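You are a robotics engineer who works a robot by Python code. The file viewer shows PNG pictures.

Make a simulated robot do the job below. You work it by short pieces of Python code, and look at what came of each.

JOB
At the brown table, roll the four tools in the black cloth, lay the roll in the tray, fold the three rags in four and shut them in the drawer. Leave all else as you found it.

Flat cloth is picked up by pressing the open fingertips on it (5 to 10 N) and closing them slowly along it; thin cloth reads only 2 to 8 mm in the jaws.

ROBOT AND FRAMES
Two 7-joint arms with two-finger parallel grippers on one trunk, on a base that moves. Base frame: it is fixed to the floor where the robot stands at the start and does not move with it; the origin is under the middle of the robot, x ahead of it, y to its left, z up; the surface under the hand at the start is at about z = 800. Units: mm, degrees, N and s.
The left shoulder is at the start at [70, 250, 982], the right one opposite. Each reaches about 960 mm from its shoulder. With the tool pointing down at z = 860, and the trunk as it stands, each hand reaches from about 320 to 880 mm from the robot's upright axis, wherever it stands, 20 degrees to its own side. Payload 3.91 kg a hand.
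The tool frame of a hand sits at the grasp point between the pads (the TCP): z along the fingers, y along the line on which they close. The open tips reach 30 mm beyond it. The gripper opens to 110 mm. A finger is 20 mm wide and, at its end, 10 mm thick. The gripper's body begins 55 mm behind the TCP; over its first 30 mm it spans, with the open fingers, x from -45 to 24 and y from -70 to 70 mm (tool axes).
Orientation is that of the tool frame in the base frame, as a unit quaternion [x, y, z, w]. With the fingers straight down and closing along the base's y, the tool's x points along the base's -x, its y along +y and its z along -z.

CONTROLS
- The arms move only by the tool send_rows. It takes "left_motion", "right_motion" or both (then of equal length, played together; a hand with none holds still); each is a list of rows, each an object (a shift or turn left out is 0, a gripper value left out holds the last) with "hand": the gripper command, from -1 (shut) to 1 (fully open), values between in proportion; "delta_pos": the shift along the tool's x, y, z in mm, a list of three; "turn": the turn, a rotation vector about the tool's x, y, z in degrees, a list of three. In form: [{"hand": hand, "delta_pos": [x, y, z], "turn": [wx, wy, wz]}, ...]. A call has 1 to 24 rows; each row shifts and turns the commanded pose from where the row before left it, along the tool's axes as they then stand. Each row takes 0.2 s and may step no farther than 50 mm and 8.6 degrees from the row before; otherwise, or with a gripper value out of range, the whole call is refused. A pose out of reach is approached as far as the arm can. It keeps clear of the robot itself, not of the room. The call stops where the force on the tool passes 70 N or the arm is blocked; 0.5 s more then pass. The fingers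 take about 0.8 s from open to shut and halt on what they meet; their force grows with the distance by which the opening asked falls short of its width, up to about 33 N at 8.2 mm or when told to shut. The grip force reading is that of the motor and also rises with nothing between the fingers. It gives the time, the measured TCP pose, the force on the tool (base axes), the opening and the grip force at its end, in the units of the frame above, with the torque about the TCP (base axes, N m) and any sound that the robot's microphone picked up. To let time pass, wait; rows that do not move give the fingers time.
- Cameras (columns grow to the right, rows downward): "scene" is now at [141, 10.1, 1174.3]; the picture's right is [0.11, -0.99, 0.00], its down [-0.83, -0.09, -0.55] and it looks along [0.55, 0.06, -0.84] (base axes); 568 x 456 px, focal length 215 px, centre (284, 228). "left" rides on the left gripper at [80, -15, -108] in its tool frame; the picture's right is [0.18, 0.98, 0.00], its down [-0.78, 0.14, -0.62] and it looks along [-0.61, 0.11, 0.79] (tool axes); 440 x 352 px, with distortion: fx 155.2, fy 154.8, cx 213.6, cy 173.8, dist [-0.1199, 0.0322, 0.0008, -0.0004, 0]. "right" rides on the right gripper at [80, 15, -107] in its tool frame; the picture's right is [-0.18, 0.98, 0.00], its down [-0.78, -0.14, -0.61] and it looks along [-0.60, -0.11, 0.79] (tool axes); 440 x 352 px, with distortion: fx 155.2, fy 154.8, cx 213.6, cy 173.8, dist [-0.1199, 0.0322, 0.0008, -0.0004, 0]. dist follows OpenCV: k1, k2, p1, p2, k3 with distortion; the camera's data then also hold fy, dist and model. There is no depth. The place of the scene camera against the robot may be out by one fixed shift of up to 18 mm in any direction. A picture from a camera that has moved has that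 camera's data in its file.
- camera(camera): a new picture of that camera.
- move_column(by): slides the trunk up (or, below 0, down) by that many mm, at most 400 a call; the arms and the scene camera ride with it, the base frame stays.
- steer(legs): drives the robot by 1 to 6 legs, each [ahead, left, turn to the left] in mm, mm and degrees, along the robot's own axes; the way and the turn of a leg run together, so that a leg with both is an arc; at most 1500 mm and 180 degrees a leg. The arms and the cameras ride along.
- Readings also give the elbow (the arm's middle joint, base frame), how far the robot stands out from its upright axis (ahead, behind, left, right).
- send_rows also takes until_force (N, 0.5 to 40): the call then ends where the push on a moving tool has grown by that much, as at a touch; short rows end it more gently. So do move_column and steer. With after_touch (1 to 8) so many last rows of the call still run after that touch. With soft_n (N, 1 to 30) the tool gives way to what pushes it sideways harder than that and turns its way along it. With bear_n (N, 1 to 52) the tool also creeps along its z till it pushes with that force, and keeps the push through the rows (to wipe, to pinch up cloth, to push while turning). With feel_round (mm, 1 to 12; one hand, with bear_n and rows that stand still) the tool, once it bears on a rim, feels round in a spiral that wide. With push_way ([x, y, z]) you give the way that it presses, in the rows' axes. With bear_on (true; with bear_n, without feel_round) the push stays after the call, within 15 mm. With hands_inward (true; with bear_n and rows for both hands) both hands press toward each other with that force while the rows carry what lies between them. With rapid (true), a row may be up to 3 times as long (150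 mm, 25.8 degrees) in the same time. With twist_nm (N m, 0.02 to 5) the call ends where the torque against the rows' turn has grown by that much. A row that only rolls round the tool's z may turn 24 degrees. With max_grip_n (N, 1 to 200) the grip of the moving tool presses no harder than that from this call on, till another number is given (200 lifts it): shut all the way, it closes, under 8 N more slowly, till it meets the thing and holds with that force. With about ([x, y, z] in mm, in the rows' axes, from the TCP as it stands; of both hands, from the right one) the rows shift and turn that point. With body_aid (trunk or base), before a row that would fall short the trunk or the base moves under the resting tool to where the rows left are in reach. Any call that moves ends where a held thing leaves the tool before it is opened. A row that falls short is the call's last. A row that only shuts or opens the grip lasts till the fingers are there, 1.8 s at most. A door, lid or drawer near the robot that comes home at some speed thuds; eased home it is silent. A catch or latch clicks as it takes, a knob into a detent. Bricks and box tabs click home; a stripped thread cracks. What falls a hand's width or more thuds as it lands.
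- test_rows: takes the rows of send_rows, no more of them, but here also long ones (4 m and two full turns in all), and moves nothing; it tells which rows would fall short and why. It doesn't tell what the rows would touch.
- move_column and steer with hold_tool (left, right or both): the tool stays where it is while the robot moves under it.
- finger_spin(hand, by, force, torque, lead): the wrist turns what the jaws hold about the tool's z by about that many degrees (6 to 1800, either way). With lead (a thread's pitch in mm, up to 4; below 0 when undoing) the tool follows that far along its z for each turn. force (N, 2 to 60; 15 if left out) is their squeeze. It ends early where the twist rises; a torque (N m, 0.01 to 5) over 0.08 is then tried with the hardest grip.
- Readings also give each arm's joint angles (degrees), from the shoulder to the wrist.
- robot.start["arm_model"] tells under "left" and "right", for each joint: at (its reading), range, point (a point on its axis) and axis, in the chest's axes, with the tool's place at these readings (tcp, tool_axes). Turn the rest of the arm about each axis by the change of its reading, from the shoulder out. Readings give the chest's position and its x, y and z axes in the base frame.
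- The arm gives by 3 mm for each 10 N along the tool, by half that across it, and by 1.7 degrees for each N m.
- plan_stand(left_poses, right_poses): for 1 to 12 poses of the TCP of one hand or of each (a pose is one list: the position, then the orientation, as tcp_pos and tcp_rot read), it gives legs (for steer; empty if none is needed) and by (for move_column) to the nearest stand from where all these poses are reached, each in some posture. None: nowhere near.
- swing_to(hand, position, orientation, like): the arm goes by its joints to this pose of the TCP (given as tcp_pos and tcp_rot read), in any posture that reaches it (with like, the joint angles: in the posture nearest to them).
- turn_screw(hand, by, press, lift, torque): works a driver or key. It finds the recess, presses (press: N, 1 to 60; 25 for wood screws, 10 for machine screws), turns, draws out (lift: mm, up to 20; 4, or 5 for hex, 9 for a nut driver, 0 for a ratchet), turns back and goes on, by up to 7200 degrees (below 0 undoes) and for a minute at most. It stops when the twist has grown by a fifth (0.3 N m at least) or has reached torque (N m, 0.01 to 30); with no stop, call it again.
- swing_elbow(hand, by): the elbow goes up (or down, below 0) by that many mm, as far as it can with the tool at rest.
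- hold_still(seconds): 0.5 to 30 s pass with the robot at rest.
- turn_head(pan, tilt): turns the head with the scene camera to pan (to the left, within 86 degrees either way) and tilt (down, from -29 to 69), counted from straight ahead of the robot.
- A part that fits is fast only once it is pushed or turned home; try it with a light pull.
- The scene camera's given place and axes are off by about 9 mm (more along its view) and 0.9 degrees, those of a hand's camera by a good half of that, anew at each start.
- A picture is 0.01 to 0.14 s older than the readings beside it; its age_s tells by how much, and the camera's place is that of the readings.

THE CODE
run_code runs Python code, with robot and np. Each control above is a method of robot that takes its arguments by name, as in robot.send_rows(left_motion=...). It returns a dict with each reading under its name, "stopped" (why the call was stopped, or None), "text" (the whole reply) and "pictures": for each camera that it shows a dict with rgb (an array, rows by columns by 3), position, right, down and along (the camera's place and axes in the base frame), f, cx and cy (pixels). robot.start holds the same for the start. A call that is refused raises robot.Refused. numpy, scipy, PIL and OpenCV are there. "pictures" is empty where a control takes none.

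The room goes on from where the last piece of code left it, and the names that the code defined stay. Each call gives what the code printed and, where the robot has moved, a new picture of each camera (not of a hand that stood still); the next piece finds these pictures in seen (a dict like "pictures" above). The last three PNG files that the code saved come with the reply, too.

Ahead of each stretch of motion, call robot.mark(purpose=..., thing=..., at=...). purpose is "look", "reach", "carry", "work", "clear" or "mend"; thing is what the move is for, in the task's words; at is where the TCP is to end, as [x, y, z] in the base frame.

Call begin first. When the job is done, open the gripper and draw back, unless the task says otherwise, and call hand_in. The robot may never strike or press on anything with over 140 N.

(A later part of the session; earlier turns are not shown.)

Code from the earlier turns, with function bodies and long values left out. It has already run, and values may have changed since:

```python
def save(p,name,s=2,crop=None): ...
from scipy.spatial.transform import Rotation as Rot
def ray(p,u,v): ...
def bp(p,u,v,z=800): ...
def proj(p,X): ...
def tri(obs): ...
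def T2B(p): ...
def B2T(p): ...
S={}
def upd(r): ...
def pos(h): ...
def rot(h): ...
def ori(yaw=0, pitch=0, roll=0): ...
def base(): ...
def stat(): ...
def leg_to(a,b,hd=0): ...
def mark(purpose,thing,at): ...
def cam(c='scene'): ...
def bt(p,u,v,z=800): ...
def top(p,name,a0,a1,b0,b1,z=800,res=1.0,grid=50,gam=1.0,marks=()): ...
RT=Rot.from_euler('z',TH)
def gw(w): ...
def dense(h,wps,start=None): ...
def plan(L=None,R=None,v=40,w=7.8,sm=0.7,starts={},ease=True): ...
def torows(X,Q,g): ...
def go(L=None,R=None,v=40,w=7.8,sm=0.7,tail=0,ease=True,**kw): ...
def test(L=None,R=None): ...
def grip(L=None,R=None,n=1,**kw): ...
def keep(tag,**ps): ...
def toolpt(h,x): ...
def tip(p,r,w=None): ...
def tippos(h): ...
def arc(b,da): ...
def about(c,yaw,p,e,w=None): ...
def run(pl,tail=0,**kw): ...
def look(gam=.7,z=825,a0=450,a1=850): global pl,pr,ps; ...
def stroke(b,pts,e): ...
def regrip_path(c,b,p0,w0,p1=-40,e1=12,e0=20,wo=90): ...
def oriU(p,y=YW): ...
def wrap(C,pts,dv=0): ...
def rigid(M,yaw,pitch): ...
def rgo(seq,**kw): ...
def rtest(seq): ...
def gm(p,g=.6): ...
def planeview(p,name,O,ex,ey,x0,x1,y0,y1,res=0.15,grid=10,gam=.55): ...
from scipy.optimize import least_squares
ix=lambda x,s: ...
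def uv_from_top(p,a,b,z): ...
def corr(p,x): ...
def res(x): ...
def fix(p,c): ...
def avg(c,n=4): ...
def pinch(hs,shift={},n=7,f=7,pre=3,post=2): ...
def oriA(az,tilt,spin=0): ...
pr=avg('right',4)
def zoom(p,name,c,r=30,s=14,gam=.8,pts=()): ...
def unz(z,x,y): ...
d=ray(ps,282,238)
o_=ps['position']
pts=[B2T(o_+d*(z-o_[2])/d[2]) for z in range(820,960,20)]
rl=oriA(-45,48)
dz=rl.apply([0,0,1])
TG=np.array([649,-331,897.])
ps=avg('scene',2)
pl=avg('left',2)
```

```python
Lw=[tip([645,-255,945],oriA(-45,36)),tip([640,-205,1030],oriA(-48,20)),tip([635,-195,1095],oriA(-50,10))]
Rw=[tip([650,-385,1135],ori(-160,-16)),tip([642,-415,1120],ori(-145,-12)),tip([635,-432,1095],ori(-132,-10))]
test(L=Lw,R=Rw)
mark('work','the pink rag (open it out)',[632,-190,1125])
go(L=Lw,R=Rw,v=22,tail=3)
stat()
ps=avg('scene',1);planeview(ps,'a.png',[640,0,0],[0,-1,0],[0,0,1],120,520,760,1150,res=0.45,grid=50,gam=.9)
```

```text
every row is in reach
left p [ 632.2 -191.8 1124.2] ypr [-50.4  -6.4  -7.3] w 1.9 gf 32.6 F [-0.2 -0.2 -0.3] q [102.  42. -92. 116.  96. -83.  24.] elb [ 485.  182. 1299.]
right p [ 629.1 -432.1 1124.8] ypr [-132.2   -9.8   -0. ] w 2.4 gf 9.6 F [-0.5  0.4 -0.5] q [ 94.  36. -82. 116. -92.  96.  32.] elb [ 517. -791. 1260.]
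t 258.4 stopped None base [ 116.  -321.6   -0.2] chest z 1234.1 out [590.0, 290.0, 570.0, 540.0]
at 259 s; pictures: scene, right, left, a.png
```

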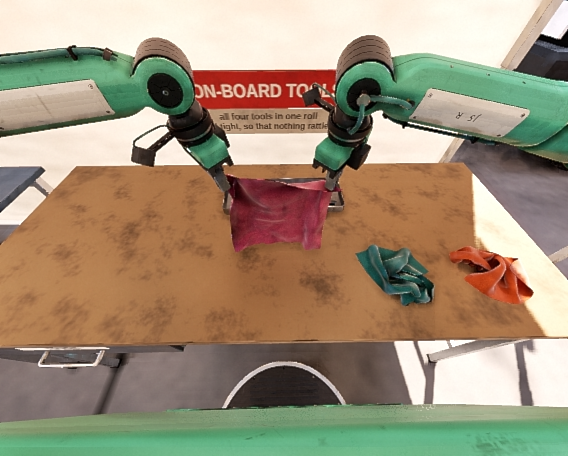

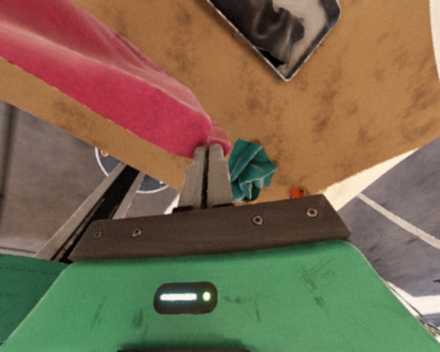

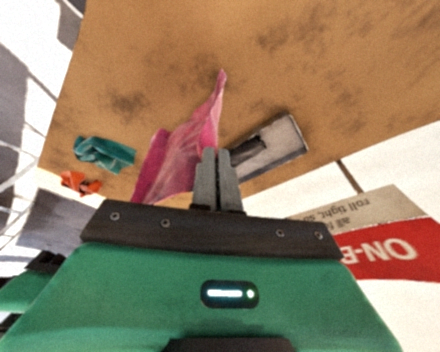

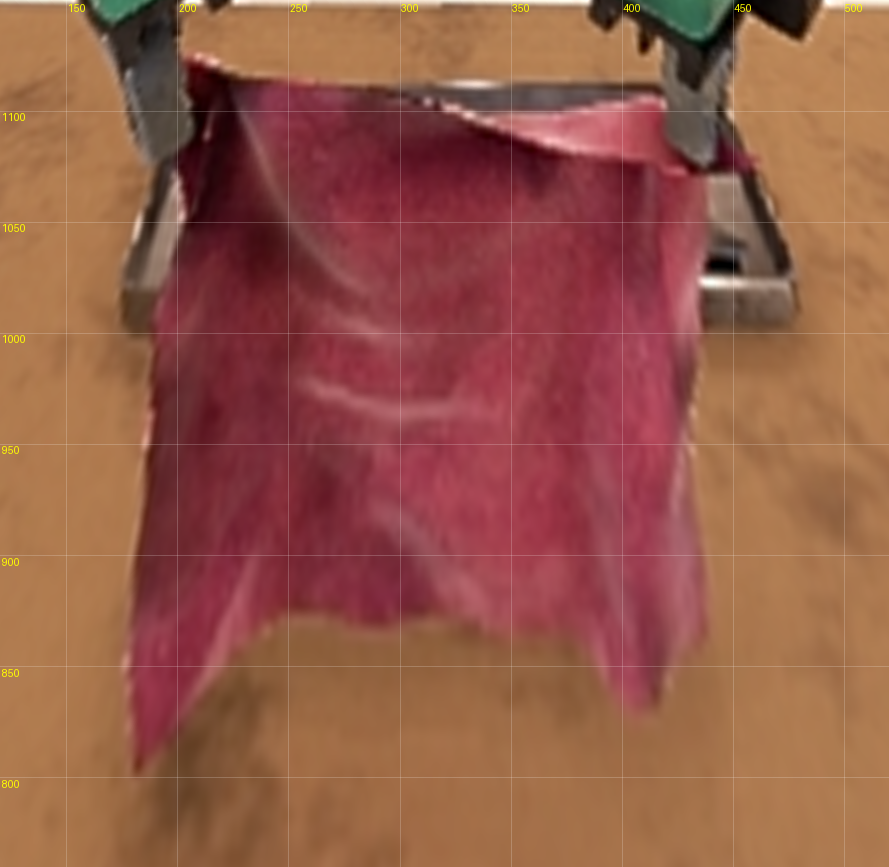

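```python
def two(pts,bl,br,yl=-50,yr=-132):
    return [tip([a,bl,z],ori(yl,p)) for a,z,p in pts],[tip([a,br,z],ori(yr,p)) for a,z,p in pts]
Lw,Rw=two([(520,1095,-6),(470,1075,-3),(480,1040,0),(600,945,5),(720,862,12)],-191,-435)
test(L=Lw,R=Rw)
mark('work','the pink rag (lay it flat)',[726,-191,891])
go(L=Lw,R=Rw,v=[28,18,16,26,24])
stat()
ps=avg('scene');top(ps,'a.png',400,850,-540,-90,res=0.45,z=802,grid=20,gam=.9)
```

```text
every row is in reach
left p [ 725.2 -191.7  891.8] ypr [-49.9  12.2   0.1] w 1.9 gf 32.5 F [-0.4 -0.1  0.1] q [  84.   27. -104.   82.   97.  -80.    4.] elb [ 546.   90. 1190.]
right p [ 725.8 -434.7  892.1] ypr [-132.    12.1    0.1] w 2.4 gf 10.5 F [-0.6  0.3 -0.3] q [ 76.  25. -91.  80. -92.  88.   7.] elb [ 541. -727. 1142.]
t 265.5 stopped None base [ 116.  -321.6   -0.2] chest z 1234.2 out [730.0, 290.0, 490.0, 480.0]
at 266 s; pictures: scene, right, left, a.png
```

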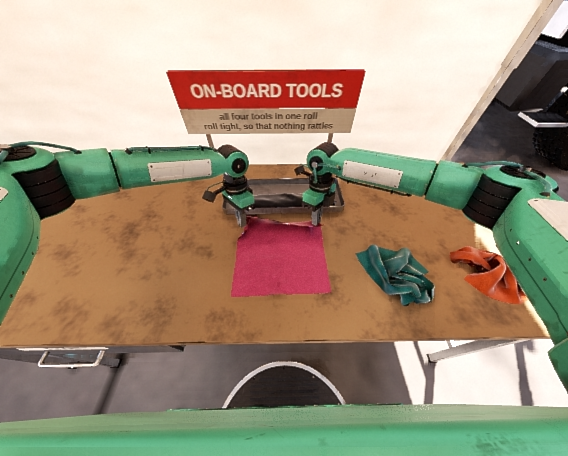

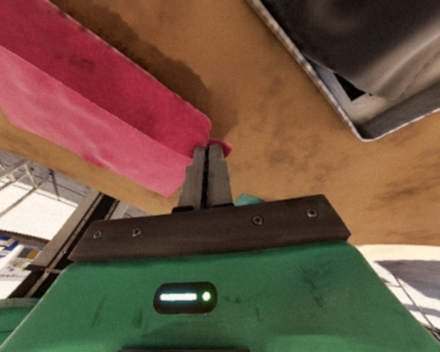

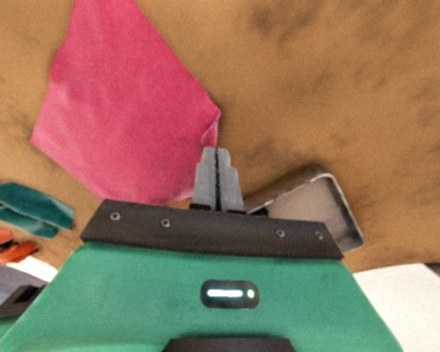

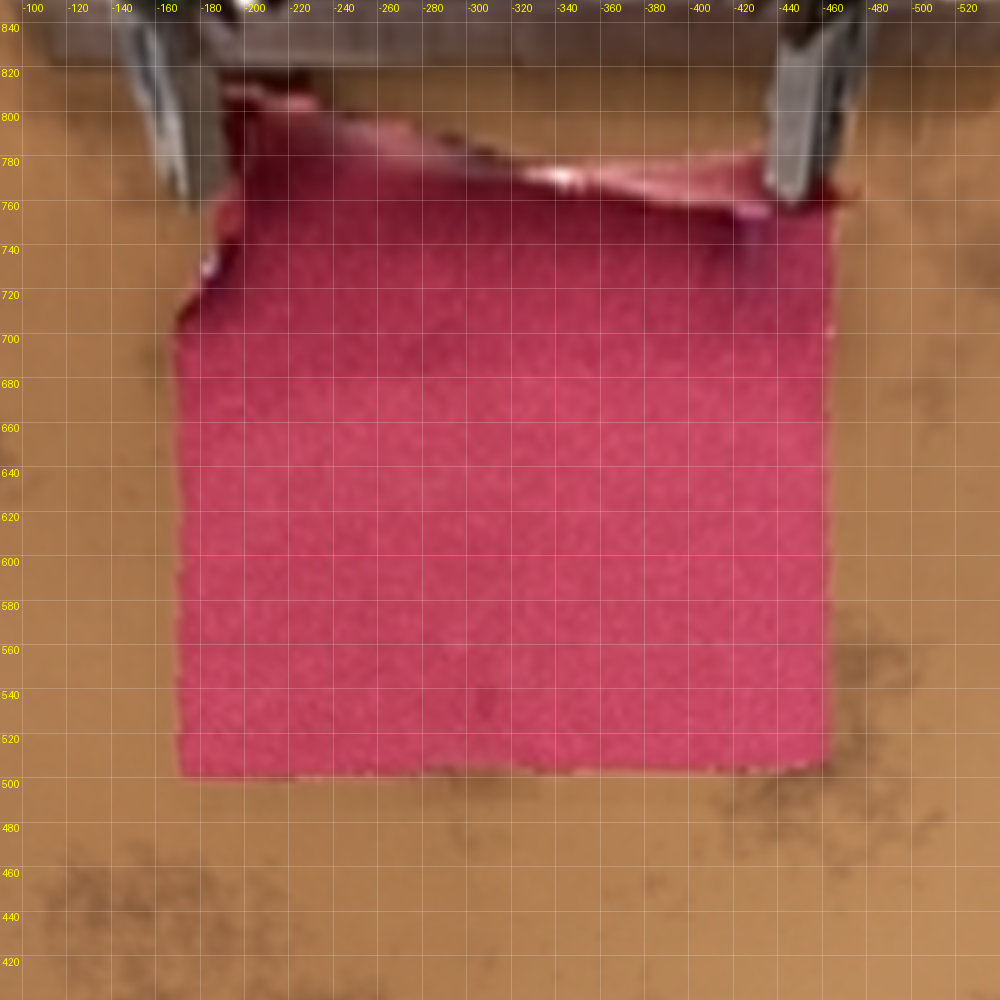

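```python
ub=np.array([.707,-.707,0])
def rl_(p,k): return Rot.from_rotvec(ub*k,degrees=True)*ori(-47,p)
Lw=[tip([680,-192,885],rl_(6,4)),tip([620,-192,886],rl_(0,10)),tip([558,-192,856],rl_(0,18)),tip([518,-192,818],rl_(0,24)),tip([513,-192,810],rl_(0,25))]
Rw=[tip([682,-438,885],ori(-133,6)),tip([624,-439,886],ori(-134,0)),tip([565,-440,854],ori(-135,-4)),tip([525,-440,814],ori(-135,-2)),tip([520,-440,806],ori(-135,0))]
test(L=Lw,R=Rw)
mark('work','the pink rag (first fold)',[520,-440,836])
go(L=Lw,R=Rw,v=[20,22,22,16,6])
stat()
pl=avg('left',2);pr=avg('right',2);ps=avg('scene');top(ps,'a.png',440,720,-540,-90,res=0.45,z=803,grid=20,gam=.9)
top(pl,'b.png',440,700,-330,-110,res=0.3,z=803,grid=20);top(pr,'c.png',440,700,-520,-300,res=0.3,z=803,grid=20)
```

```text
every row is in reach
left p [ 504.7 -201.5  838. ] ypr [-44.3 -17.4  17.8] w 1.9 gf 33.1 F [0.4 0.1 2.1] q [  80.   23. -122.  126.   50.  -91.   66.] elb [ 551.   66. 1160.]
right p [ 520.6 -440.9  834.9] ypr [-135.    -0.3    0. ] w 2.4 gf 10.0 F [-0.6  0.5 -0.2] q [  67.   38. -100.  121. -119.   80.   43.] elb [ 484. -801. 1102.]
t 268.8 stopped None base [ 116.  -321.6   -0.2] chest z 1234.0 out [520.0, 290.0, 470.0, 550.0]
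at 269 s; pictures: scene, right, left, a.png, b.png, c.png
```

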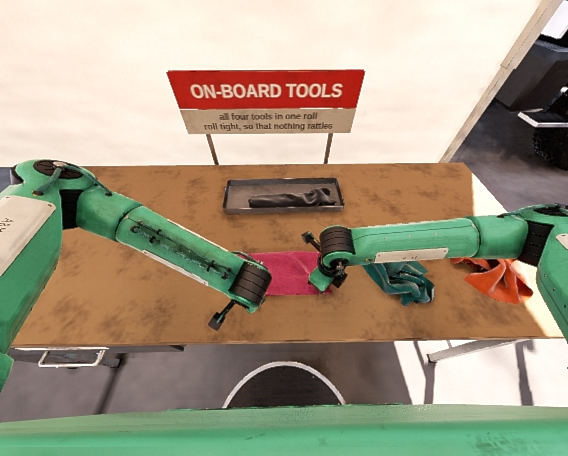

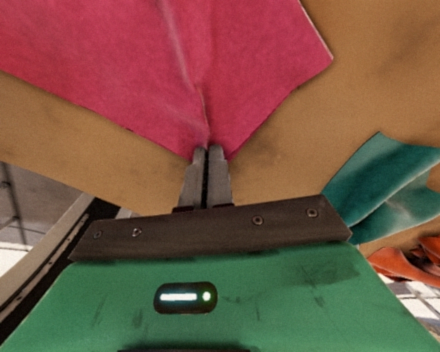

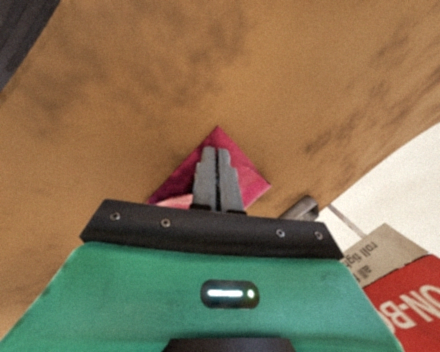

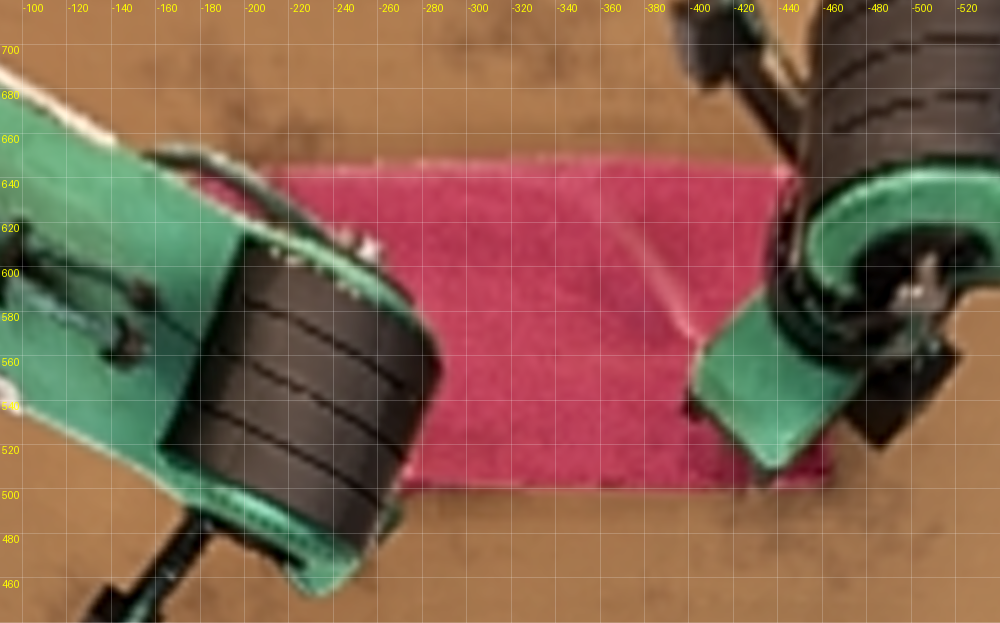

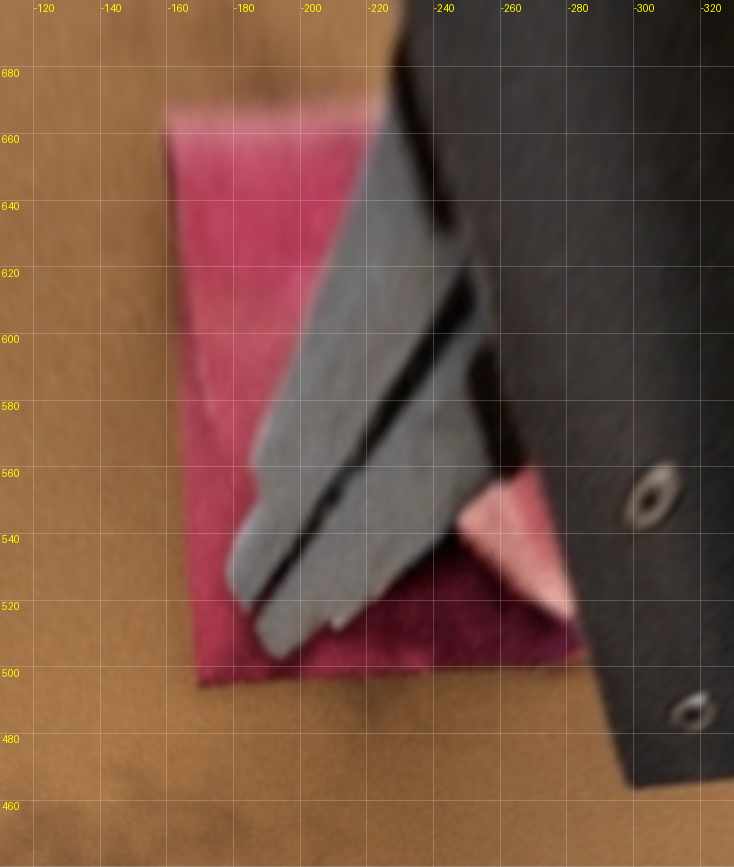

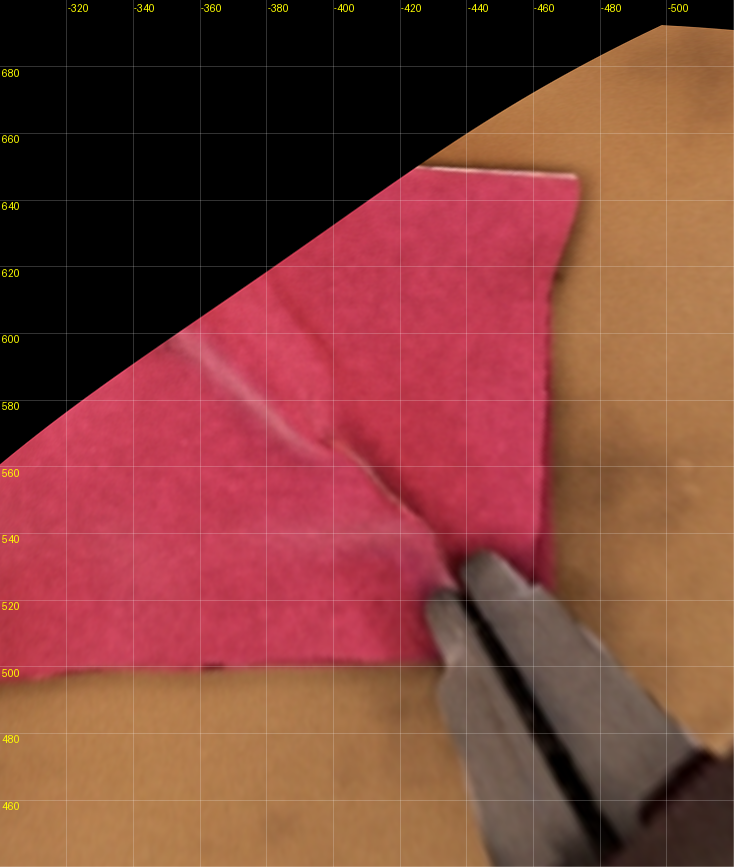

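```python
mark('clear','the pink rag',[490,-180,880])
go(L=[(pos('left')+[-2,4,3],None,16)],R=[(pos('right')+[0,0,-1],None,30)],v=1.2,ease=False)
rh=ori(-90,-42)
Lw=[(pos('left')+[-16,16,30],None,20),([430,20,920],ori(-65,-20),30),tip([310,280,800],ori(-90,-38),36),tip([318,290,738],rh,36)]
Rw=[(pos('right')+[0,0,35],None,30),([540,-500,930],ori(-120),30),([590,-560,945],ori(-90),30),([600,-580,945],ori(-80),30)]
test(L=Lw+[tip([362,290,684],rh),tip([100,290,684],rh)],R=Rw+[Rw[-1]]*2)
```

```text
left hand would fall short: row 2, 3, 4, 5 (row 2: joint 4 at its end (1 is at the shoulder); short by 124.0 mm and 13.0 degrees; another posture of the arm reaches the last pose; with body_aid the robot looks for a place from which the rows are in reach)
at 270 s; pictures: scene, right, left
```

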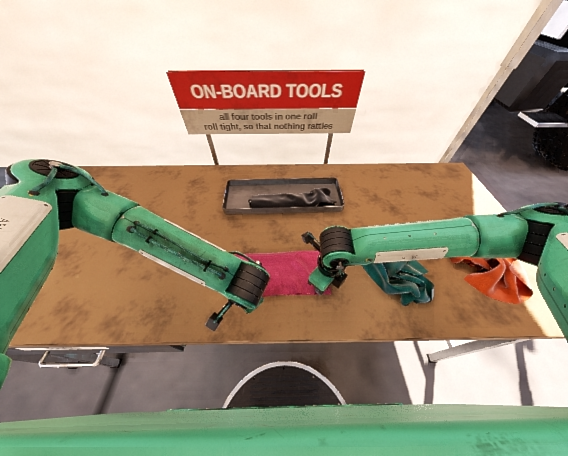

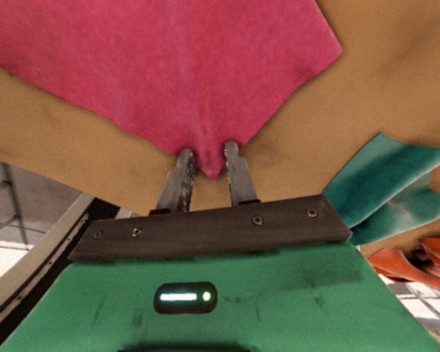

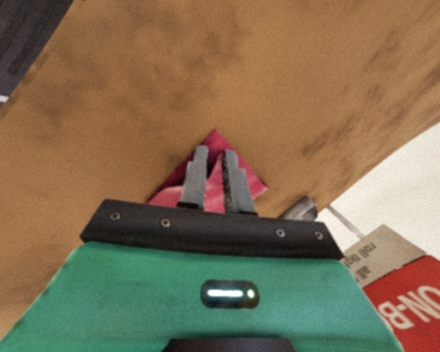

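```python
for tilt in (42,32):
    rh=ori(-90,-tilt)
    Lw=[(pos('left')+[-16,16,30],None,20),([520,60,900],ori(-60,0),30),([400,300,890],ori(-80,-8),36),tip([325,310,790],ori(-90,-25),36),tip([362,290,684]-rh.apply([0,0,55]),rh,36)]
    print(tilt);test(L=Lw+[tip([362,290,684],rh),tip([240,290,684],rh),tip([170,290,684],rh),tip([100,290,684],rh)])
```

```text
42
every row is in reach
32
every row is in reach
at 270 s; pictures: scene
```

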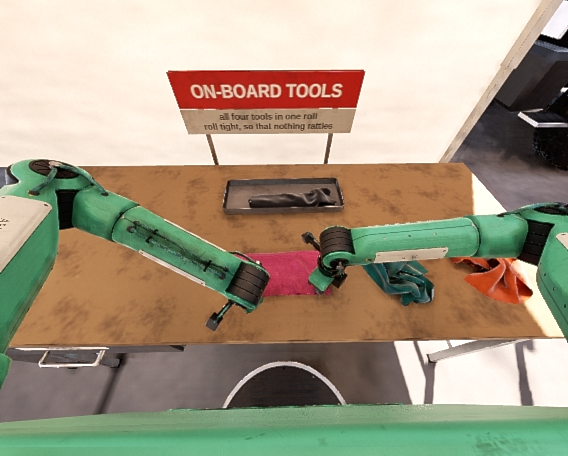

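```python
rh=ori(-90,-42)
Lw=[(pos('left')+[-16,16,30],None,20),([520,60,905],ori(-60,0),30),([385,300,900],ori(-80,-8),36),tip([315,305,790],ori(-90,-28),36),tip(np.array([360,290,684])-rh.apply([0,0,65]),rh,36)]
Rw=[(pos('right')+[0,0,35],None,30),([545,-560,935],ori(-115),30),([575,-680,950],ori(-85),30),([585,-730,945],ori(-70),30),([588,-745,940],ori(-66),30)]
mark('reach','the drawer (handle)',Lw[-1][0])
go(L=Lw,R=Rw,v=[14,38,38,30,18])
stat()
ps=avg('scene');top(ps,'a.png',440,720,-540,-90,res=0.45,z=803,grid=20,gam=.9)
pl=avg('left');save(pl,'b.png',3)
```

```text
left p [296.4 289.5 755.4] ypr [-89.7 -42.2   0.3] w 35.9 gf 0.0 F [-0.3 -0.   0.1] q [ 108.  142. -146.  106.  102.  -18. -146.] elb [-105.  181. 1123.]
right p [ 589.2 -743.5  940.5] ypr [-66.   -0.1  -0. ] w 30.4 gf 0.1 F [-0.5  0.4 -0.2] q [ 82.  76. -97. 114. -98.  77. -74.] elb [ 296. -958. 1216.]
t 276.1 stopped None base [ 116.  -321.6   -0.2] chest z 1234.7 out [540.0, 300.0, 720.0, 710.0]
at 276 s; pictures: scene, right, left, a.png, b.png
```

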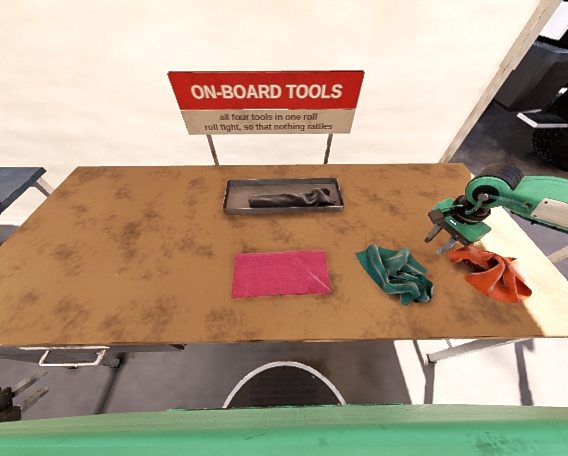

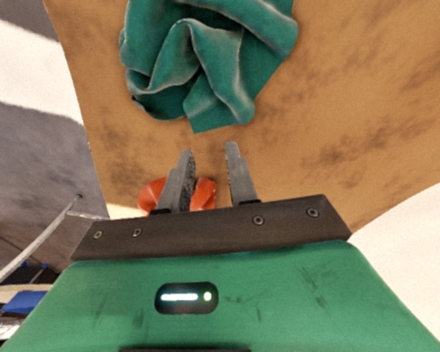

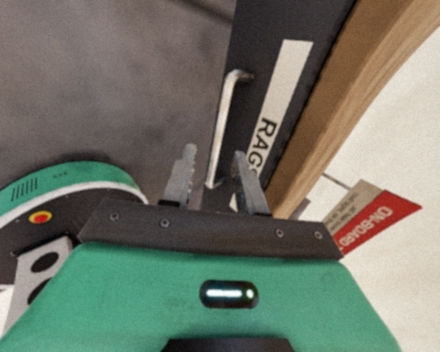

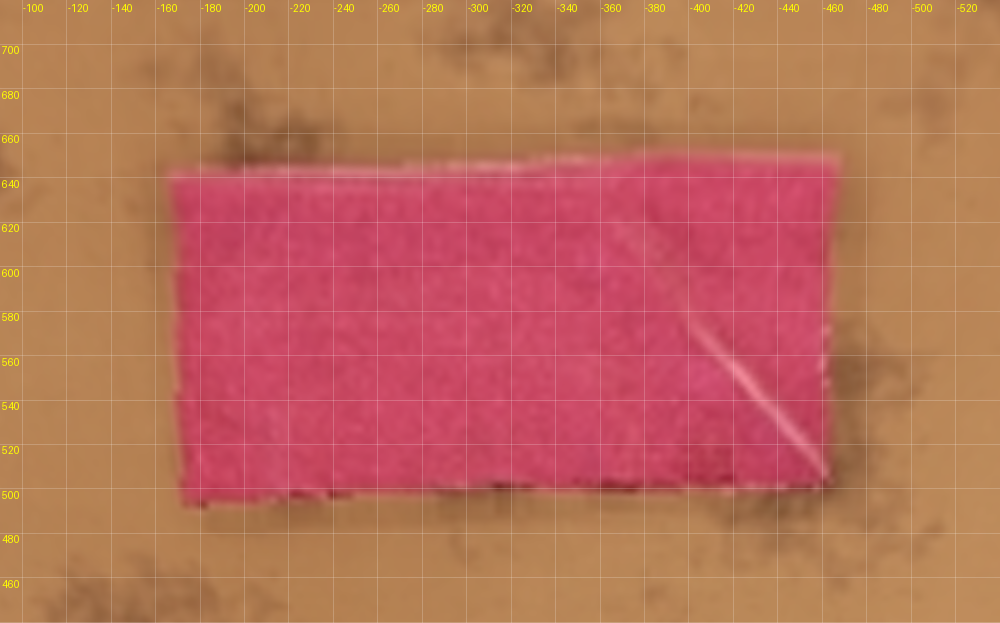

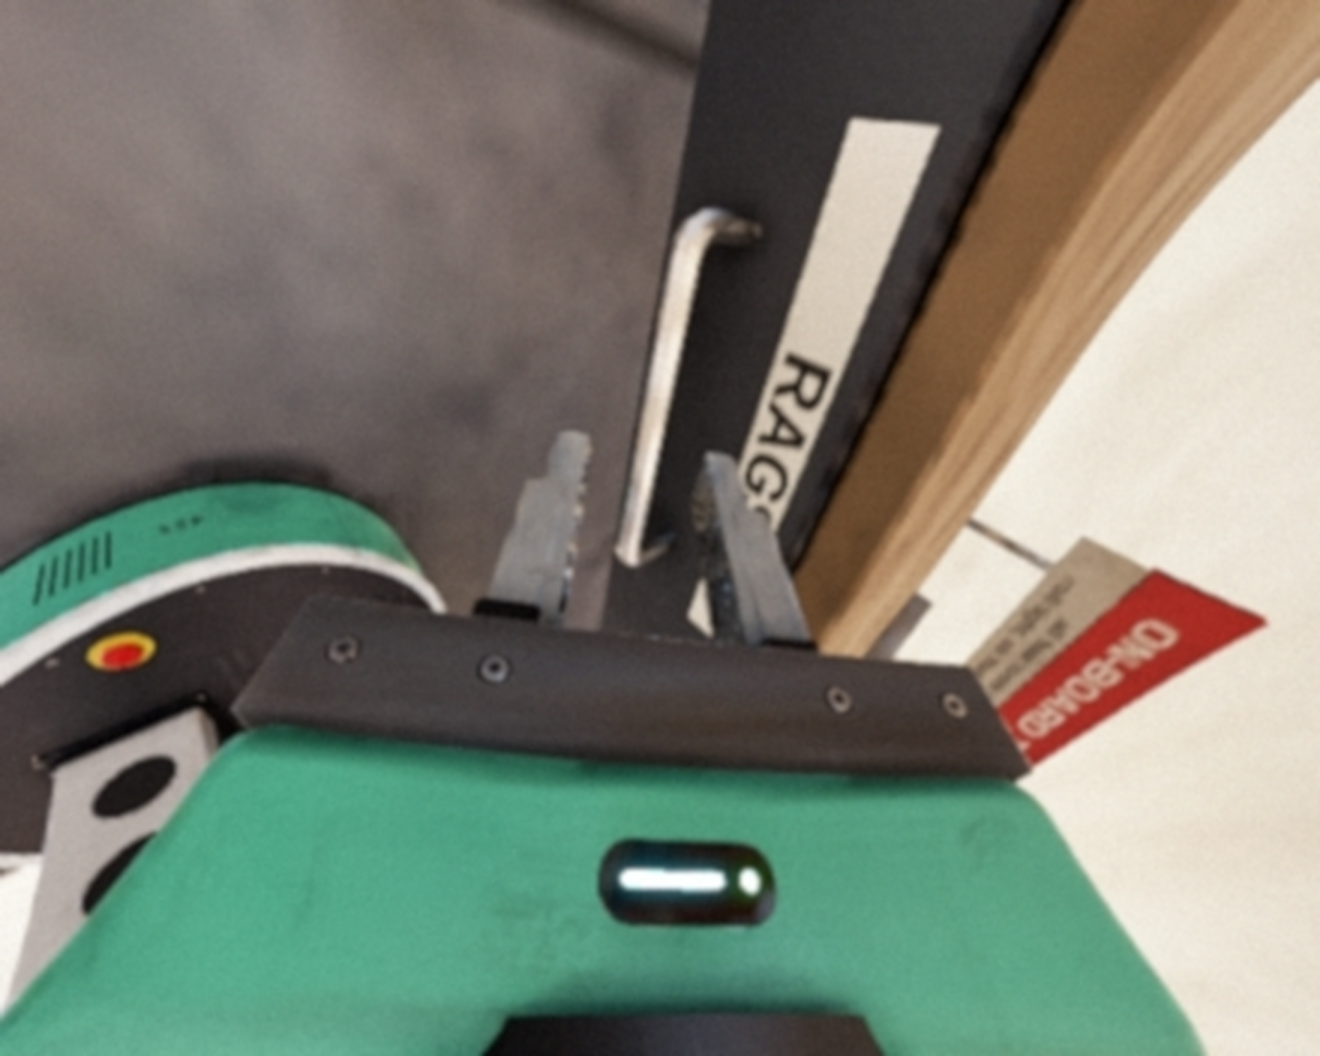

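```python
L0=dict(robot.start['pictures']['left']);L0['position']=L0['position']+Rot.from_quat(robot.start['left_tcp_rot']).apply([3,0,0])
for a,b in(((ix(697,3),ix(226,3)),(ix(742,4),30+ix(392,4))),((ix(628,3),ix(555,3)),(ix(378,4),30+ix(208,4)))):
    X=tri([(pl,*a),(L0,*b)]);print(B2T(X),proj(pl,X)-a,proj(L0,X)-b,proj(ps,X))
X=tri([(pl,ix(850,3),ix(119,3)),(L0,ix(795,4),30+ix(532,4))]);print('label',B2T(X))
test(L=[tip([364,290,684],rh),tip([240,290,684],rh),tip([170,290,684],rh),tip([100,290,684],rh)])
```

```text
[345.7 360.1 709.3] [-1.4  3.4] [1.6 1.3] [ 34.6 368.6]
[354.3 204.4 703. ] [-0.8  1. ] [0.9 1.5] [ 95.8 363.5]
label [380.2 403.3 732.7]
left hand would fall short: row 1, 2, 3, 4 (row 1: joint 2, 3 at its end (1 is at the shoulder); short by 32.0 mm and 0.0 degrees; another posture of the arm reaches the last pose; with body_aid the robot looks for a place from which the rows are in reach)
at 276 s; pictures: scene
```

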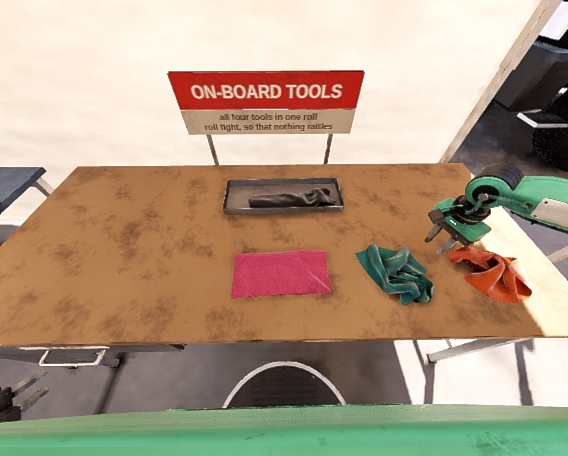

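```python
AM=robot.start['arm_model']
def fk(h,q,full=False):
    m=AM[h];R=np.eye(3);t=np.zeros(3);pts=[]
    for i in range(7):
        ax=np.array(m['axis'][i]);ax=ax/np.linalg.norm(ax);p=np.array(m['point'][i])
        pts.append(R@p+t)
        Ri=Rot.from_rotvec(ax*np.radians(q[i]-m['at'][i])).as_matrix()
        t=R@(p-Ri@p)+t;R=R@Ri
    P=R@np.array(m['tcp'])+t;A=R@np.array(m['tool_axes']).T
    C=np.array(S['chest position']);CA=np.array(S['chest axes']).T
    f=lambda x:B2T(C+CA@x)
    out=(f(P),RT.inv()*Rot.from_matrix(CA@A))
    return out+([f(x) for x in pts],) if full else out
def ik(h,p,r,q0,w=0.02):
    lo,hi=np.array(AM[h]['range']).T
    def e(q):
        P,R=fk(h,q);return np.r_[P-p,(r.inv()*R).as_rotvec()*300,w*(q-q0)]
    s=least_squares(e,np.clip(q0,lo+1,hi-1),bounds=(lo,hi));return s.x,np.linalg.norm(s.fun[:6])
q=np.array(S['left_joint angles']);P,R_,pts=fk('left',q,True);print(P,pos('left'),np.array(pts).round())
rng=np.random.default_rng(0)
lo,hi=np.array(AM['left']['range']).T
for nm,t in(('handle',tip([358,290,692],rh)),('open',tip([110,290,692],rh))):
    sols=[]
    for k in range(40):
        s,e=ik('left',t[0],t[1],rng.uniform(lo,hi),w=0.002)
        if e<1: sols.append((np.min(np.minimum(s-lo,hi-s)),s,fk('left',s,True)[2][3]))
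    print(nm)
    for m,s,el in sorted(sols,key=lambda x:-x[0])[:14]: print(round(m),s.round(),el.round())
```

```text
[294.6 290.2 756.9] [296.4 289.5 755.4] [[ 181. -150. 1235.]
 [ 181.  -74. 1235.]
 [  91.   -0. 1206.]
 [-107.  181. 1122.]
 [ -27.  225. 1045.]
 [ 166.  289.  897.]
 [ 204.  290.  856.]]
handle
44 [   2.   91.  -88.  100.  101.   39. -104.] [ 183.  326. 1223.]
44 [  9.  91. -95. 100. -79. -38.  76.] [ 182.  326. 1223.]
44 [  8.  91. -93. 100. -79. -38.  76.] [ 182.  326. 1223.]
24 [ -37.   12.   50.  100.   69.  -56. -148.] [-39.  23. 915.]
24 [ -36.   11.   51.  100.   69.  -57. -148.] [-37.  20. 913.]
20 [  -3.   -3.   83.  100. -136.   90.    9.] [166. -77. 835.]
19 [   6.   -4.   92.  100. -144.   96.    2.] [225. -80. 837.]
18 [ -48.   23.   39.  100. -102.   39.   39.] [-79.  97. 983.]
17 [ -49.   24.   38.  100. -102.   39.   39.] [-79.  99. 984.]
15 [ -51.   27.   36.  100.   81.  -35. -140.] [ -83.  118. 1002.]
14 [  48.   92. -133.  100.  101.   37. -104.] [ 176.  326. 1223.]
11 [ -16.   -0.   71.  100.   54.  -79. -161.] [ 81. -57. 848.]
10 [-56.  33.  32. 100. -95.  27.  42.] [ -82.  151. 1034.]
8 [  44.   11.  129.  100.   -9. -107.  138.] [445.  18. 948.]
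open
41 [ -17.   83. -105.   91.  -86.  -74.   82.] [ 157.  320. 1170.]
31 [  -7.   82. -116.   91.  -85.  -75.   82.] [ 164.  320. 1165.]
30 [140.  97. 101.  91. -89. -71.  82.] [ 140.  321. 1180.]
28 [-38.  83. -81.  91. -88. -71.  82.] [ 141.  321. 1179.]
21 [   2.   81. -126.   91.  -83.  -77.   82.] [ 172.  319. 1160.]
19 [-47.  83. -71.  91.  91.  70. -98.] [ 135.  320. 1182.]
15 [155.  97.  84.  91.  93.  73. -98.] [ 151.  321. 1173.]
13 [   8.   81. -134.   91.  -82.  -78.   82.] [ 180.  318. 1155.]
10 [109. 100. 137.  91.  86.  65. -98.] [ 109.  318. 1195.]
7 [-59.  82. -57.  91. -91. -68.  82.] [ 124.  320. 1188.]
3 [  -5.    3.  118.   91. -137.  112.  -17.] [135. -38. 839.]
0 [  18.   78. -147.   91.  -79.  -81.   83.] [ 195.  316. 1144.]
0 [-66.  81. -49.  91. -93. -66.  82.] [ 116.  319. 1192.]
0 [102. 102. 147.  91. -96. -63.  82.] [  96.  316. 1200.]
at 276 s; pictures: none, as the robot has not moved
```

```python
def family(h,t,n=60):
    lo,hi=np.array(AM[h]['range']).T;out=[]
    for k in range(n):
        s,e=ik(h,t[0],t[1],np.clip(np.array([60,60,-100,110,40,-60,0])+rng.normal(0,1,7)*[45,35,35,10,70,30,80],lo+2,hi-2),w=0.002)
        if e<1 and s[2]<0: out.append((np.min(np.minimum(s-lo,hi-s)),s,fk(h,s,True)[2][3]))
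    return sorted(out,key=lambda x:(x[1][5]>0,x[2][0]))
for nm,t in(('now',(pos('left'),rot('left'))),('handle',tip([358,290,692],rh)),('open',tip([130,290,692],rh))):
    print(nm)
    for m,s,el in family('left',t,40):
        if m>3: print(round(m),s.round(),el.round())
```

```text
now
3 [  63.  104. -144.  106.  -88.  -32.   75.] [ 100.  318. 1259.]
4 [  62.  103. -143.  106.  -88.  -32.   75.] [ 103.  318. 1260.]
9 [  54.  101. -138.  106.  -86.  -35.   75.] [ 119.  321. 1262.]
14 [  48.  100. -133.  106.  -85.  -37.   76.] [ 130.  322. 1263.]
14 [  48.  100. -133.  106.  -85.  -37.   76.] [ 130.  322. 1263.]
16 [  46.  100. -131.  106.  -85.  -37.   76.] [ 134.  323. 1264.]
17 [  44.  100. -130.  106.  -85.  -38.   76.] [ 136.  323. 1264.]
19 [  42.   99. -128.  106.  -84.  -38.   76.] [ 140.  323. 1264.]
19 [  41.   99. -128.  106.  -84.  -38.   76.] [ 140.  323. 1264.]
23 [  37.   99. -124.  106.  -84.  -39.   76.] [ 146.  324. 1264.]
31 [  28.   98. -116.  106.  -83.  -41.   76.] [ 156.  325. 1265.]
32 [  26.   98. -115.  106.  -83.  -41.   76.] [ 158.  325. 1265.]
33 [  24.   98. -114.  106.  -83.  -41.   77.] [ 159.  325. 1265.]
35 [  23.   98. -112.  106.  -83.  -42.   77.] [ 161.  325. 1265.]
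35 [  23.   98. -112.  106.  -83.  -42.   77.] [ 161.  325. 1265.]
37 [  21.   98. -110.  106.  -82.  -42.   77.] [ 163.  325. 1265.]
38 [  17.   97. -107.  106.  -82.  -43.   77.] [ 167.  325. 1265.]
38 [  16.   97. -106.  106.  -82.  -43.   77.] [ 168.  325. 1265.]
38 [  16.   97. -106.  106.  -82.  -43.   77.] [ 168.  325. 1265.]
38 [  13.   97. -104.  106.  -82.  -43.   77.] [ 170.  325. 1265.]
38 [  13.   97. -104.  106.  -82.  -43.   77.] [ 170.  325. 1265.]
38 [  13.   97. -103.  106.  -82.  -43.   77.] [ 170.  325. 1265.]
38 [  12.   97. -103.  106.  -82.  -43.   77.] [ 170.  325. 1265.]
38 [  12.   97. -103.  106.  -82.  -43.   77.] [ 170.  325. 1265.]
38 [  8.  97. -99. 106. -81. -44.  77.] [ 174.  325. 1265.]
38 [ -5.  97. -88. 106. -81. -45.  77.] [ 185.  325. 1265.]
handle
7 [  55.   92. -140.  100.  -80.  -37.   75.] [ 174.  326. 1222.]
8 [  54.   92. -139.  100.  -80.  -37.   75.] [ 174.  326. 1222.]
10 [  53.   92. -137.  100.  -79.  -37.   75.] [ 174.  326. 1222.]
19 [  43.   91. -128.  100.  -79.  -38.   76.] [ 177.  326. 1223.]
21 [  41.   91. -126.  100.  -79.  -38.   76.] [ 177.  326. 1223.]
21 [  41.   91. -126.  100.  -79.  -38.   76.] [ 177.  326. 1223.]
23 [  39.   91. -124.  100.  -79.  -38.   76.] [ 178.  326. 1223.]
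27 [  35.   91. -120.  100.  -79.  -38.   76.] [ 178.  326. 1223.]
30 [  31.   91. -117.  100.  -79.  -38.   76.] [ 179.  326. 1223.]
32 [  30.   91. -115.  100.  -79.  -38.   76.] [ 179.  326. 1223.]
33 [  28.   91. -114.  100.  -79.  -38.   76.] [ 179.  326. 1223.]
36 [  26.   91. -111.  100.  -79.  -38.   76.] [ 180.  326. 1223.]
42 [  20.   91. -105.  100.  -79.  -38.   76.] [ 181.  326. 1223.]
42 [  19.   91. -105.  100.  -79.  -38.   76.] [ 181.  326. 1223.]
43 [  18.   91. -104.  100.  -79.  -38.   76.] [ 181.  326. 1223.]
44 [  15.   91. -100.  100.  -79.  -38.   76.] [ 181.  326. 1223.]
44 [  14.   91. -100.  100.  -79.  -38.   76.] [ 181.  326. 1223.]
44 [ 14.  91. -99. 100. -79. -38.  76.] [ 181.  326. 1223.]
44 [  4.  91. -90. 100. -79. -38.  76.] [ 183.  326. 1223.]
44 [  1.  91. -87. 100. -79. -39.  76.] [ 183.  326. 1223.]
44 [ -6.  91. -80. 100. -79. -39.  76.] [ 184.  326. 1223.]
12 [  50.   92. -135.  100.  101.   37. -104.] [ 175.  326. 1223.]
15 [  48.   91. -132.  100.  101.   37. -104.] [ 176.  326. 1223.]
21 [  41.   91. -126.  100.  101.   38. -104.] [ 177.  326. 1223.]
22 [  40.   91. -125.  100.  101.   38. -104.] [ 177.  326. 1223.]
34 [  28.   91. -113.  100.  101.   38. -104.] [ 179.  326. 1223.]
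44 [  10.   91.  -96.  100.  101.   38. -104.] [ 182.  326. 1223.]
open
31 [-35.  84. -82.  92. -88. -69.  81.] [ 150.  322. 1185.]
43 [-23.  84. -95.  92. -87. -70.  81.] [ 157.  322. 1181.]
35 [  -8.   84. -112.   92.  -85.  -72.   82.] [ 166.  322. 1176.]
32 [  -5.   84. -115.   92.  -85.  -72.   82.] [ 168.  322. 1175.]
28 [  -1.   84. -119.   92.  -84.  -73.   82.] [ 171.  322. 1173.]
25 [   1.   83. -122.   92.  -84.  -73.   82.] [ 173.  321. 1172.]
18 [   8.   83. -129.   92.  -83.  -74.   82.] [ 178.  321. 1169.]
18 [   8.   83. -129.   92.  -83.  -74.   82.] [ 178.  321. 1169.]
6 [  17.   82. -141.   92.  -81.  -76.   82.] [ 188.  320. 1162.]
26 [  -0.   83. -121.   92.   96.   73.  -98.] [ 172.  322. 1173.]
23 [   3.   83. -124.   92.   96.   73.  -98.] [ 174.  321. 1172.]
at 276 s; pictures: none, as the robot has not moved
```

```python
def track(h,ts,q0,off=np.zeros(3),show=True):
    lo,hi=np.array(AM[h]['range']).T;q=np.array(q0,float);mid=(lo+hi)/2;res=[]
    for t in ts:
        def e(x):
            P,R=fk(h,x);m=np.minimum(x-lo,hi-x)
            return np.r_[P-(t[0]-off),(t[1].inv()*R).as_rotvec()*300,0.01*(x-q),0.05*np.maximum(0,30-m)]
        s=least_squares(e,np.clip(q,lo+1,hi-1),bounds=(lo,hi));q=s.x;res.append((round(np.linalg.norm(s.fun[:6])),round(np.min(np.minimum(q-lo,hi-q))),q.round()))
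    return res
qw=[80,45,-95,110,80,-78,-20]
for ba,bb,dz in((20,-200,0),(-30,-150,0),(-30,-150,-120),(-60,-100,0),(20,-200,-150),(-60,-220,-100)):
    off=np.array([ba-116,bb+321.6,dz]);print(ba,bb,dz)
    ts=[([480,200,900],ori(-80,0)),tip([330,290,790],ori(-90,-25)),tip([358,290,692],ori(-90,-36)),tip([280,290,692],ori(-90,-30)),tip([200,290,692],ori(-90,-26)),tip([130,290,692],ori(-90,-26))]
    for r in track('left',ts,qw,off)[2:]: print('   ',r)
    ts=[([480,100,1000],ori(-90,0)),([330,120,900],ori(-90,0)),([270,120,730],ori(-90,0))]
    print('  in',track('left',ts,qw,off)[-1])
```

```text
20 -200 0
    (0, 30, array([  47.,   84., -117.,  113.,  -31.,  -32.,   30.]))
    (0, 27, array([  40.,   89., -117.,  117.,  -33.,  -33.,   29.]))
    (0, 24, array([  31.,   91., -117.,  120.,  -41.,  -35.,   35.]))
    (0, 25, array([  19.,   91., -117.,  119.,  -55.,  -43.,   46.]))
  in (0, 16, array([  51.,   70., -114.,  128.,   34.,  -58.,  -11.]))
-30 -150 0
    (0, 30, array([  46.,   78., -110.,  114.,  -17.,  -37.,   18.]))
    (0, 25, array([  43.,   83., -114.,  119.,  -17.,  -38.,   17.]))
    (0, 21, array([  37.,   86., -117.,  123.,  -25.,  -40.,   22.]))
    (0, 20, array([  26.,   87., -117.,  124.,  -40.,  -45.,   32.]))
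  in (0, 19, array([  55.,   60., -111.,  125.,   41.,  -62.,   -9.]))
-30 -150 -120
    (0, 15, array([  66.,   92., -118.,  129.,    5.,  -37.,   -5.]))
    (0, 9, array([  60.,  100., -117.,  135.,    5.,  -37.,   -8.]))
    (0, 4, array([  50.,  106., -118.,  140.,   -5.,  -35.,   -3.]))
    (0, 3, array([  34.,  108., -119.,  141.,  -33.,  -37.,   18.]))
  in (0, 5, array([  75.,   66., -117.,  139.,   53.,  -70.,   -8.]))
-60 -100 0
    (0, 30, array([  44.,   72., -105.,  114.,   -9.,  -43.,   11.]))
    (0, 23, array([  41.,   76., -108.,  121.,   -9.,  -45.,   11.]))
    (0, 18, array([  36.,   80., -112.,  126.,  -16.,  -47.,   15.]))
    (0, 16, array([  29.,   81., -116.,  128.,  -30.,  -51.,   24.]))
  in (0, 23, array([  57.,   51., -110.,  121.,   45.,  -66.,   -6.]))
20 -200 -150
    (0, 13, array([  71.,  107., -121.,  131.,   13.,  -28.,  -20.]))
    (0, 8, array([  60.,  115., -118.,  136.,   12.,  -25.,  -22.]))
    (0, 6, array([  49.,  121., -119.,  138.,   -6.,  -21.,   -9.]))
    (0, 6, array([  31.,  120., -121.,  138.,  -56.,  -26.,   37.]))
  in (17, 0, array([  83.,   81., -126.,  144.,   54.,  -67.,  -19.]))
-60 -220 -100
    (0, 27, array([  68.,   93., -117.,  117.,   12.,  -26.,  -12.]))
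    (0, 20, array([  63.,  100., -117.,  124.,   16.,  -26.,  -19.]))
    (0, 16, array([  56.,  107., -118.,  128.,    9.,  -24.,  -16.]))
    (0, 14, array([  47.,  111., -121.,  130.,  -21.,  -22.,    9.]))
  in (0, 12, array([  76.,   75., -117.,  132.,   57.,  -63.,  -24.]))
at 276 s; pictures: none, as the robot has not moved
```

```python
mark('reach','the drawer (handle)',pos('left'))
r=upd(robot.steer(legs=[leg_to(-22,-160,0)],hold_tool='left'))
print(r['stopped']);stat()
test(L=[tip([360,290,690],ori(-90,-38)),tip([280,290,690],ori(-90,-32)),tip([200,290,690],ori(-90,-28)),tip([120,290,690],ori(-90,-28))])
```

```text
None
left p [297.9 289.8 755.3] ypr [-89.9 -42.1   0.2] w 35.9 gf 0.0 F [-0.1 -0.  -0.1] q [ 114.  146. -147.  110.   80.  -23. -128.] elb [-133.  187. 1085.]
right p [ 564.2 -714.   940.6] ypr [-66.   -0.1  -0. ] w 30.4 gf 0.1 F [-0.4  0.2 -0.4] q [ 82.  76. -97. 115. -98.  77. -74.] elb [ 271. -927. 1216.]
t 277.7 stopped None base [  89.9 -292.9    0.1] chest z 1234.7 out [540.0, 300.0, 690.0, 710.0]
left hand would fall short: row 1, 2, 3, 4 (row 1: joint 2, 3 at its end (1 is at the shoulder); short by 56.0 mm and 4.0 degrees; another posture of the arm reaches the last pose; with body_aid the robot looks for a place from which the rows are in reach)
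at 278 s; pictures: scene, right
```

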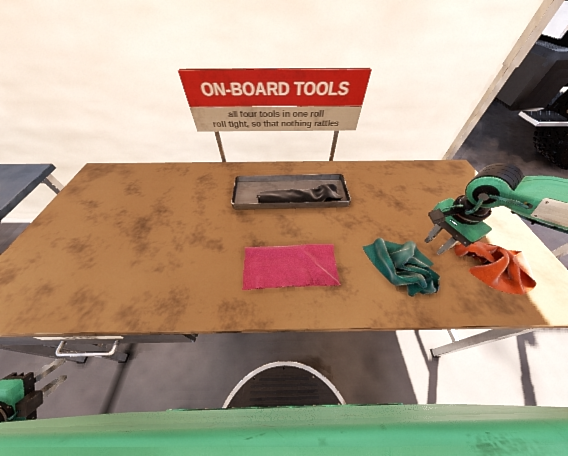

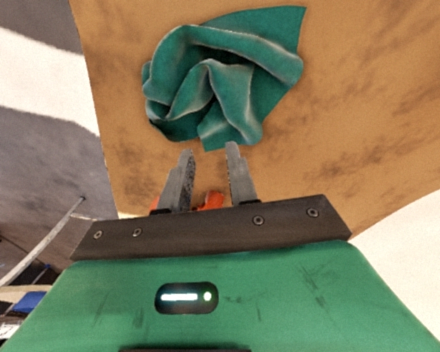

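```python
mark('mend','the drawer (arm posture)',[185,420,755])
upd(robot.steer(legs=[leg_to(-22,-160,0)]));stat()
tg=tip(np.array([352,290,700])-ori(-90,-38).apply([0,0,85]),ori(-90,-38))
q1,e=ik('left',tg[0],tg[1],np.array([48,84,-112,118,-10,-36,10.]));print(tg[0],q1,e)
q0=np.array(S['left_joint angles'])
for s in np.linspace(0,1,11):
    P,R_,pts=fk('left',q0+(q1-q0)*s,True)
    c=np.array([P+R_.apply(x) for x in([0,28,30],[0,-28,30],[24,70,-55],[24,-70,-55],[-45,70,-55],[-45,-70,-55],[110,0,-107])])
    print(P.round(),'max a',c[:,0].max().round(),'min z',c[:,2].min().round(),pts[3].round())
```

```text
left p [187.5 425.  755. ] ypr [-90.  -42.2   0.1] w 35.9 gf 0.0 F [-0.3 -0.2  0. ] q [ 114.  146. -147.  110.   80.  -23. -128.] elb [-243.  323. 1085.]
right p [ 451.2 -579.3  941.6] ypr [-66.2  -0.2  -0.2] w 30.4 gf 0.0 F [-0.5  0.2 -0.2] q [ 82.  76. -97. 115. -98.  77. -74.] elb [ 159. -792. 1216.]
t 279.6 stopped None base [ -21.8 -153.5    0. ] chest z 1234.4 out [540.0, 300.0, 700.0, 710.0]
[281.2 290.  790.6] [  46.7   92.1 -114.4  128.   -25.3  -38.8   19.6] 0.005154370133332723
[185. 425. 756.] max a 226.0 min z 715.0 [-245.  323. 1084.]
[171. 449. 772.] max a 211.0 min z 732.0 [-238.  354. 1127.]
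[165. 469. 789.] max a 204.0 min z 749.0 [-223.  382. 1167.]
[169. 481. 803.] max a 209.0 min z 765.0 [-200.  407. 1202.]
[180. 486. 815.] max a 224.0 min z 777.0 [-170.  430. 1231.]
[198. 482. 821.] max a 242.0 min z 785.0 [-136.  449. 1252.]
[220. 466. 823.] max a 261.0 min z 786.0 [ -98.  465. 1264.]
[242. 438. 818.] max a 280.0 min z 781.0 [ -60.  477. 1268.]
[261. 399. 810.] max a 301.0 min z 771.0 [ -22.  486. 1262.]
[275. 349. 800.] max a 315.0 min z 760.0 [  13.  491. 1248.]
[281. 290. 791.] max a 322.0 min z 750.0 [  44.  492. 1226.]
at 280 s; pictures: scene, right, left
```

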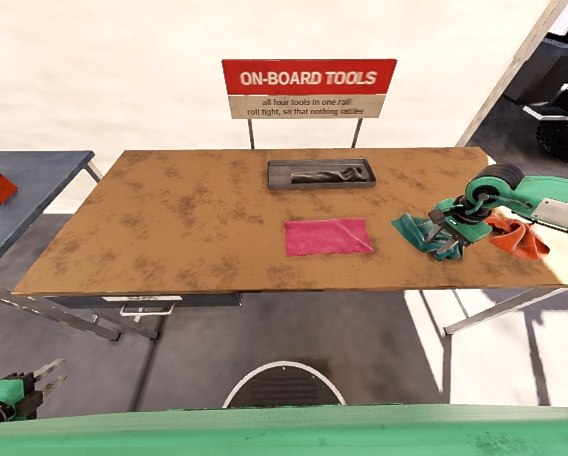

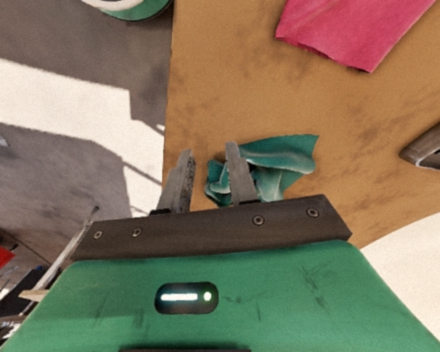

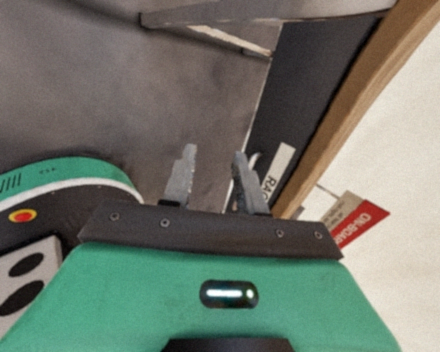

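```python
mark('reach','the drawer (handle)',tg[0])
r=upd(robot.swing_to(hand='left',position=[float(x) for x in T2B(tg[0])],orientation=[float(x) for x in (RT*tg[1]).as_quat()],like=[float(x) for x in q1]))
stat()
pl2=avg('left');ps=avg('scene');save(pl2,'a.png',3)
_,z1=zoom(ps,'b.png',(147,310),40,12)
test(L=[tip([360,290,690],ori(-90,-38)),tip([280,290,690],ori(-90,-32)),tip([200,290,690],ori(-90,-28)),tip([120,290,690],ori(-90,-28))])
```

```text
left p [280.9 289.6 790.6] ypr [-89.9 -38.    0.2] w 35.9 gf 0.0 F [-0.4  0.2 -0.3] q [  47.   92. -115.  128.  -26.  -39.   20.] elb [  45.  492. 1228.]
right p [ 451.8 -579.7  941.1] ypr [-66.2  -0.2  -0.2] w 30.4 gf 0.0 F [-0.2  0.1 -0.4] q [ 82.  76. -97. 115. -98.  77. -74.] elb [ 158. -792. 1217.]
t 283.4 stopped None base [ -21.6 -153.7    0. ] chest z 1235.3 out [540.0, 290.0, 720.0, 710.0]
every row is in reach
at 283 s; pictures: scene, left, a.png, b.png
```

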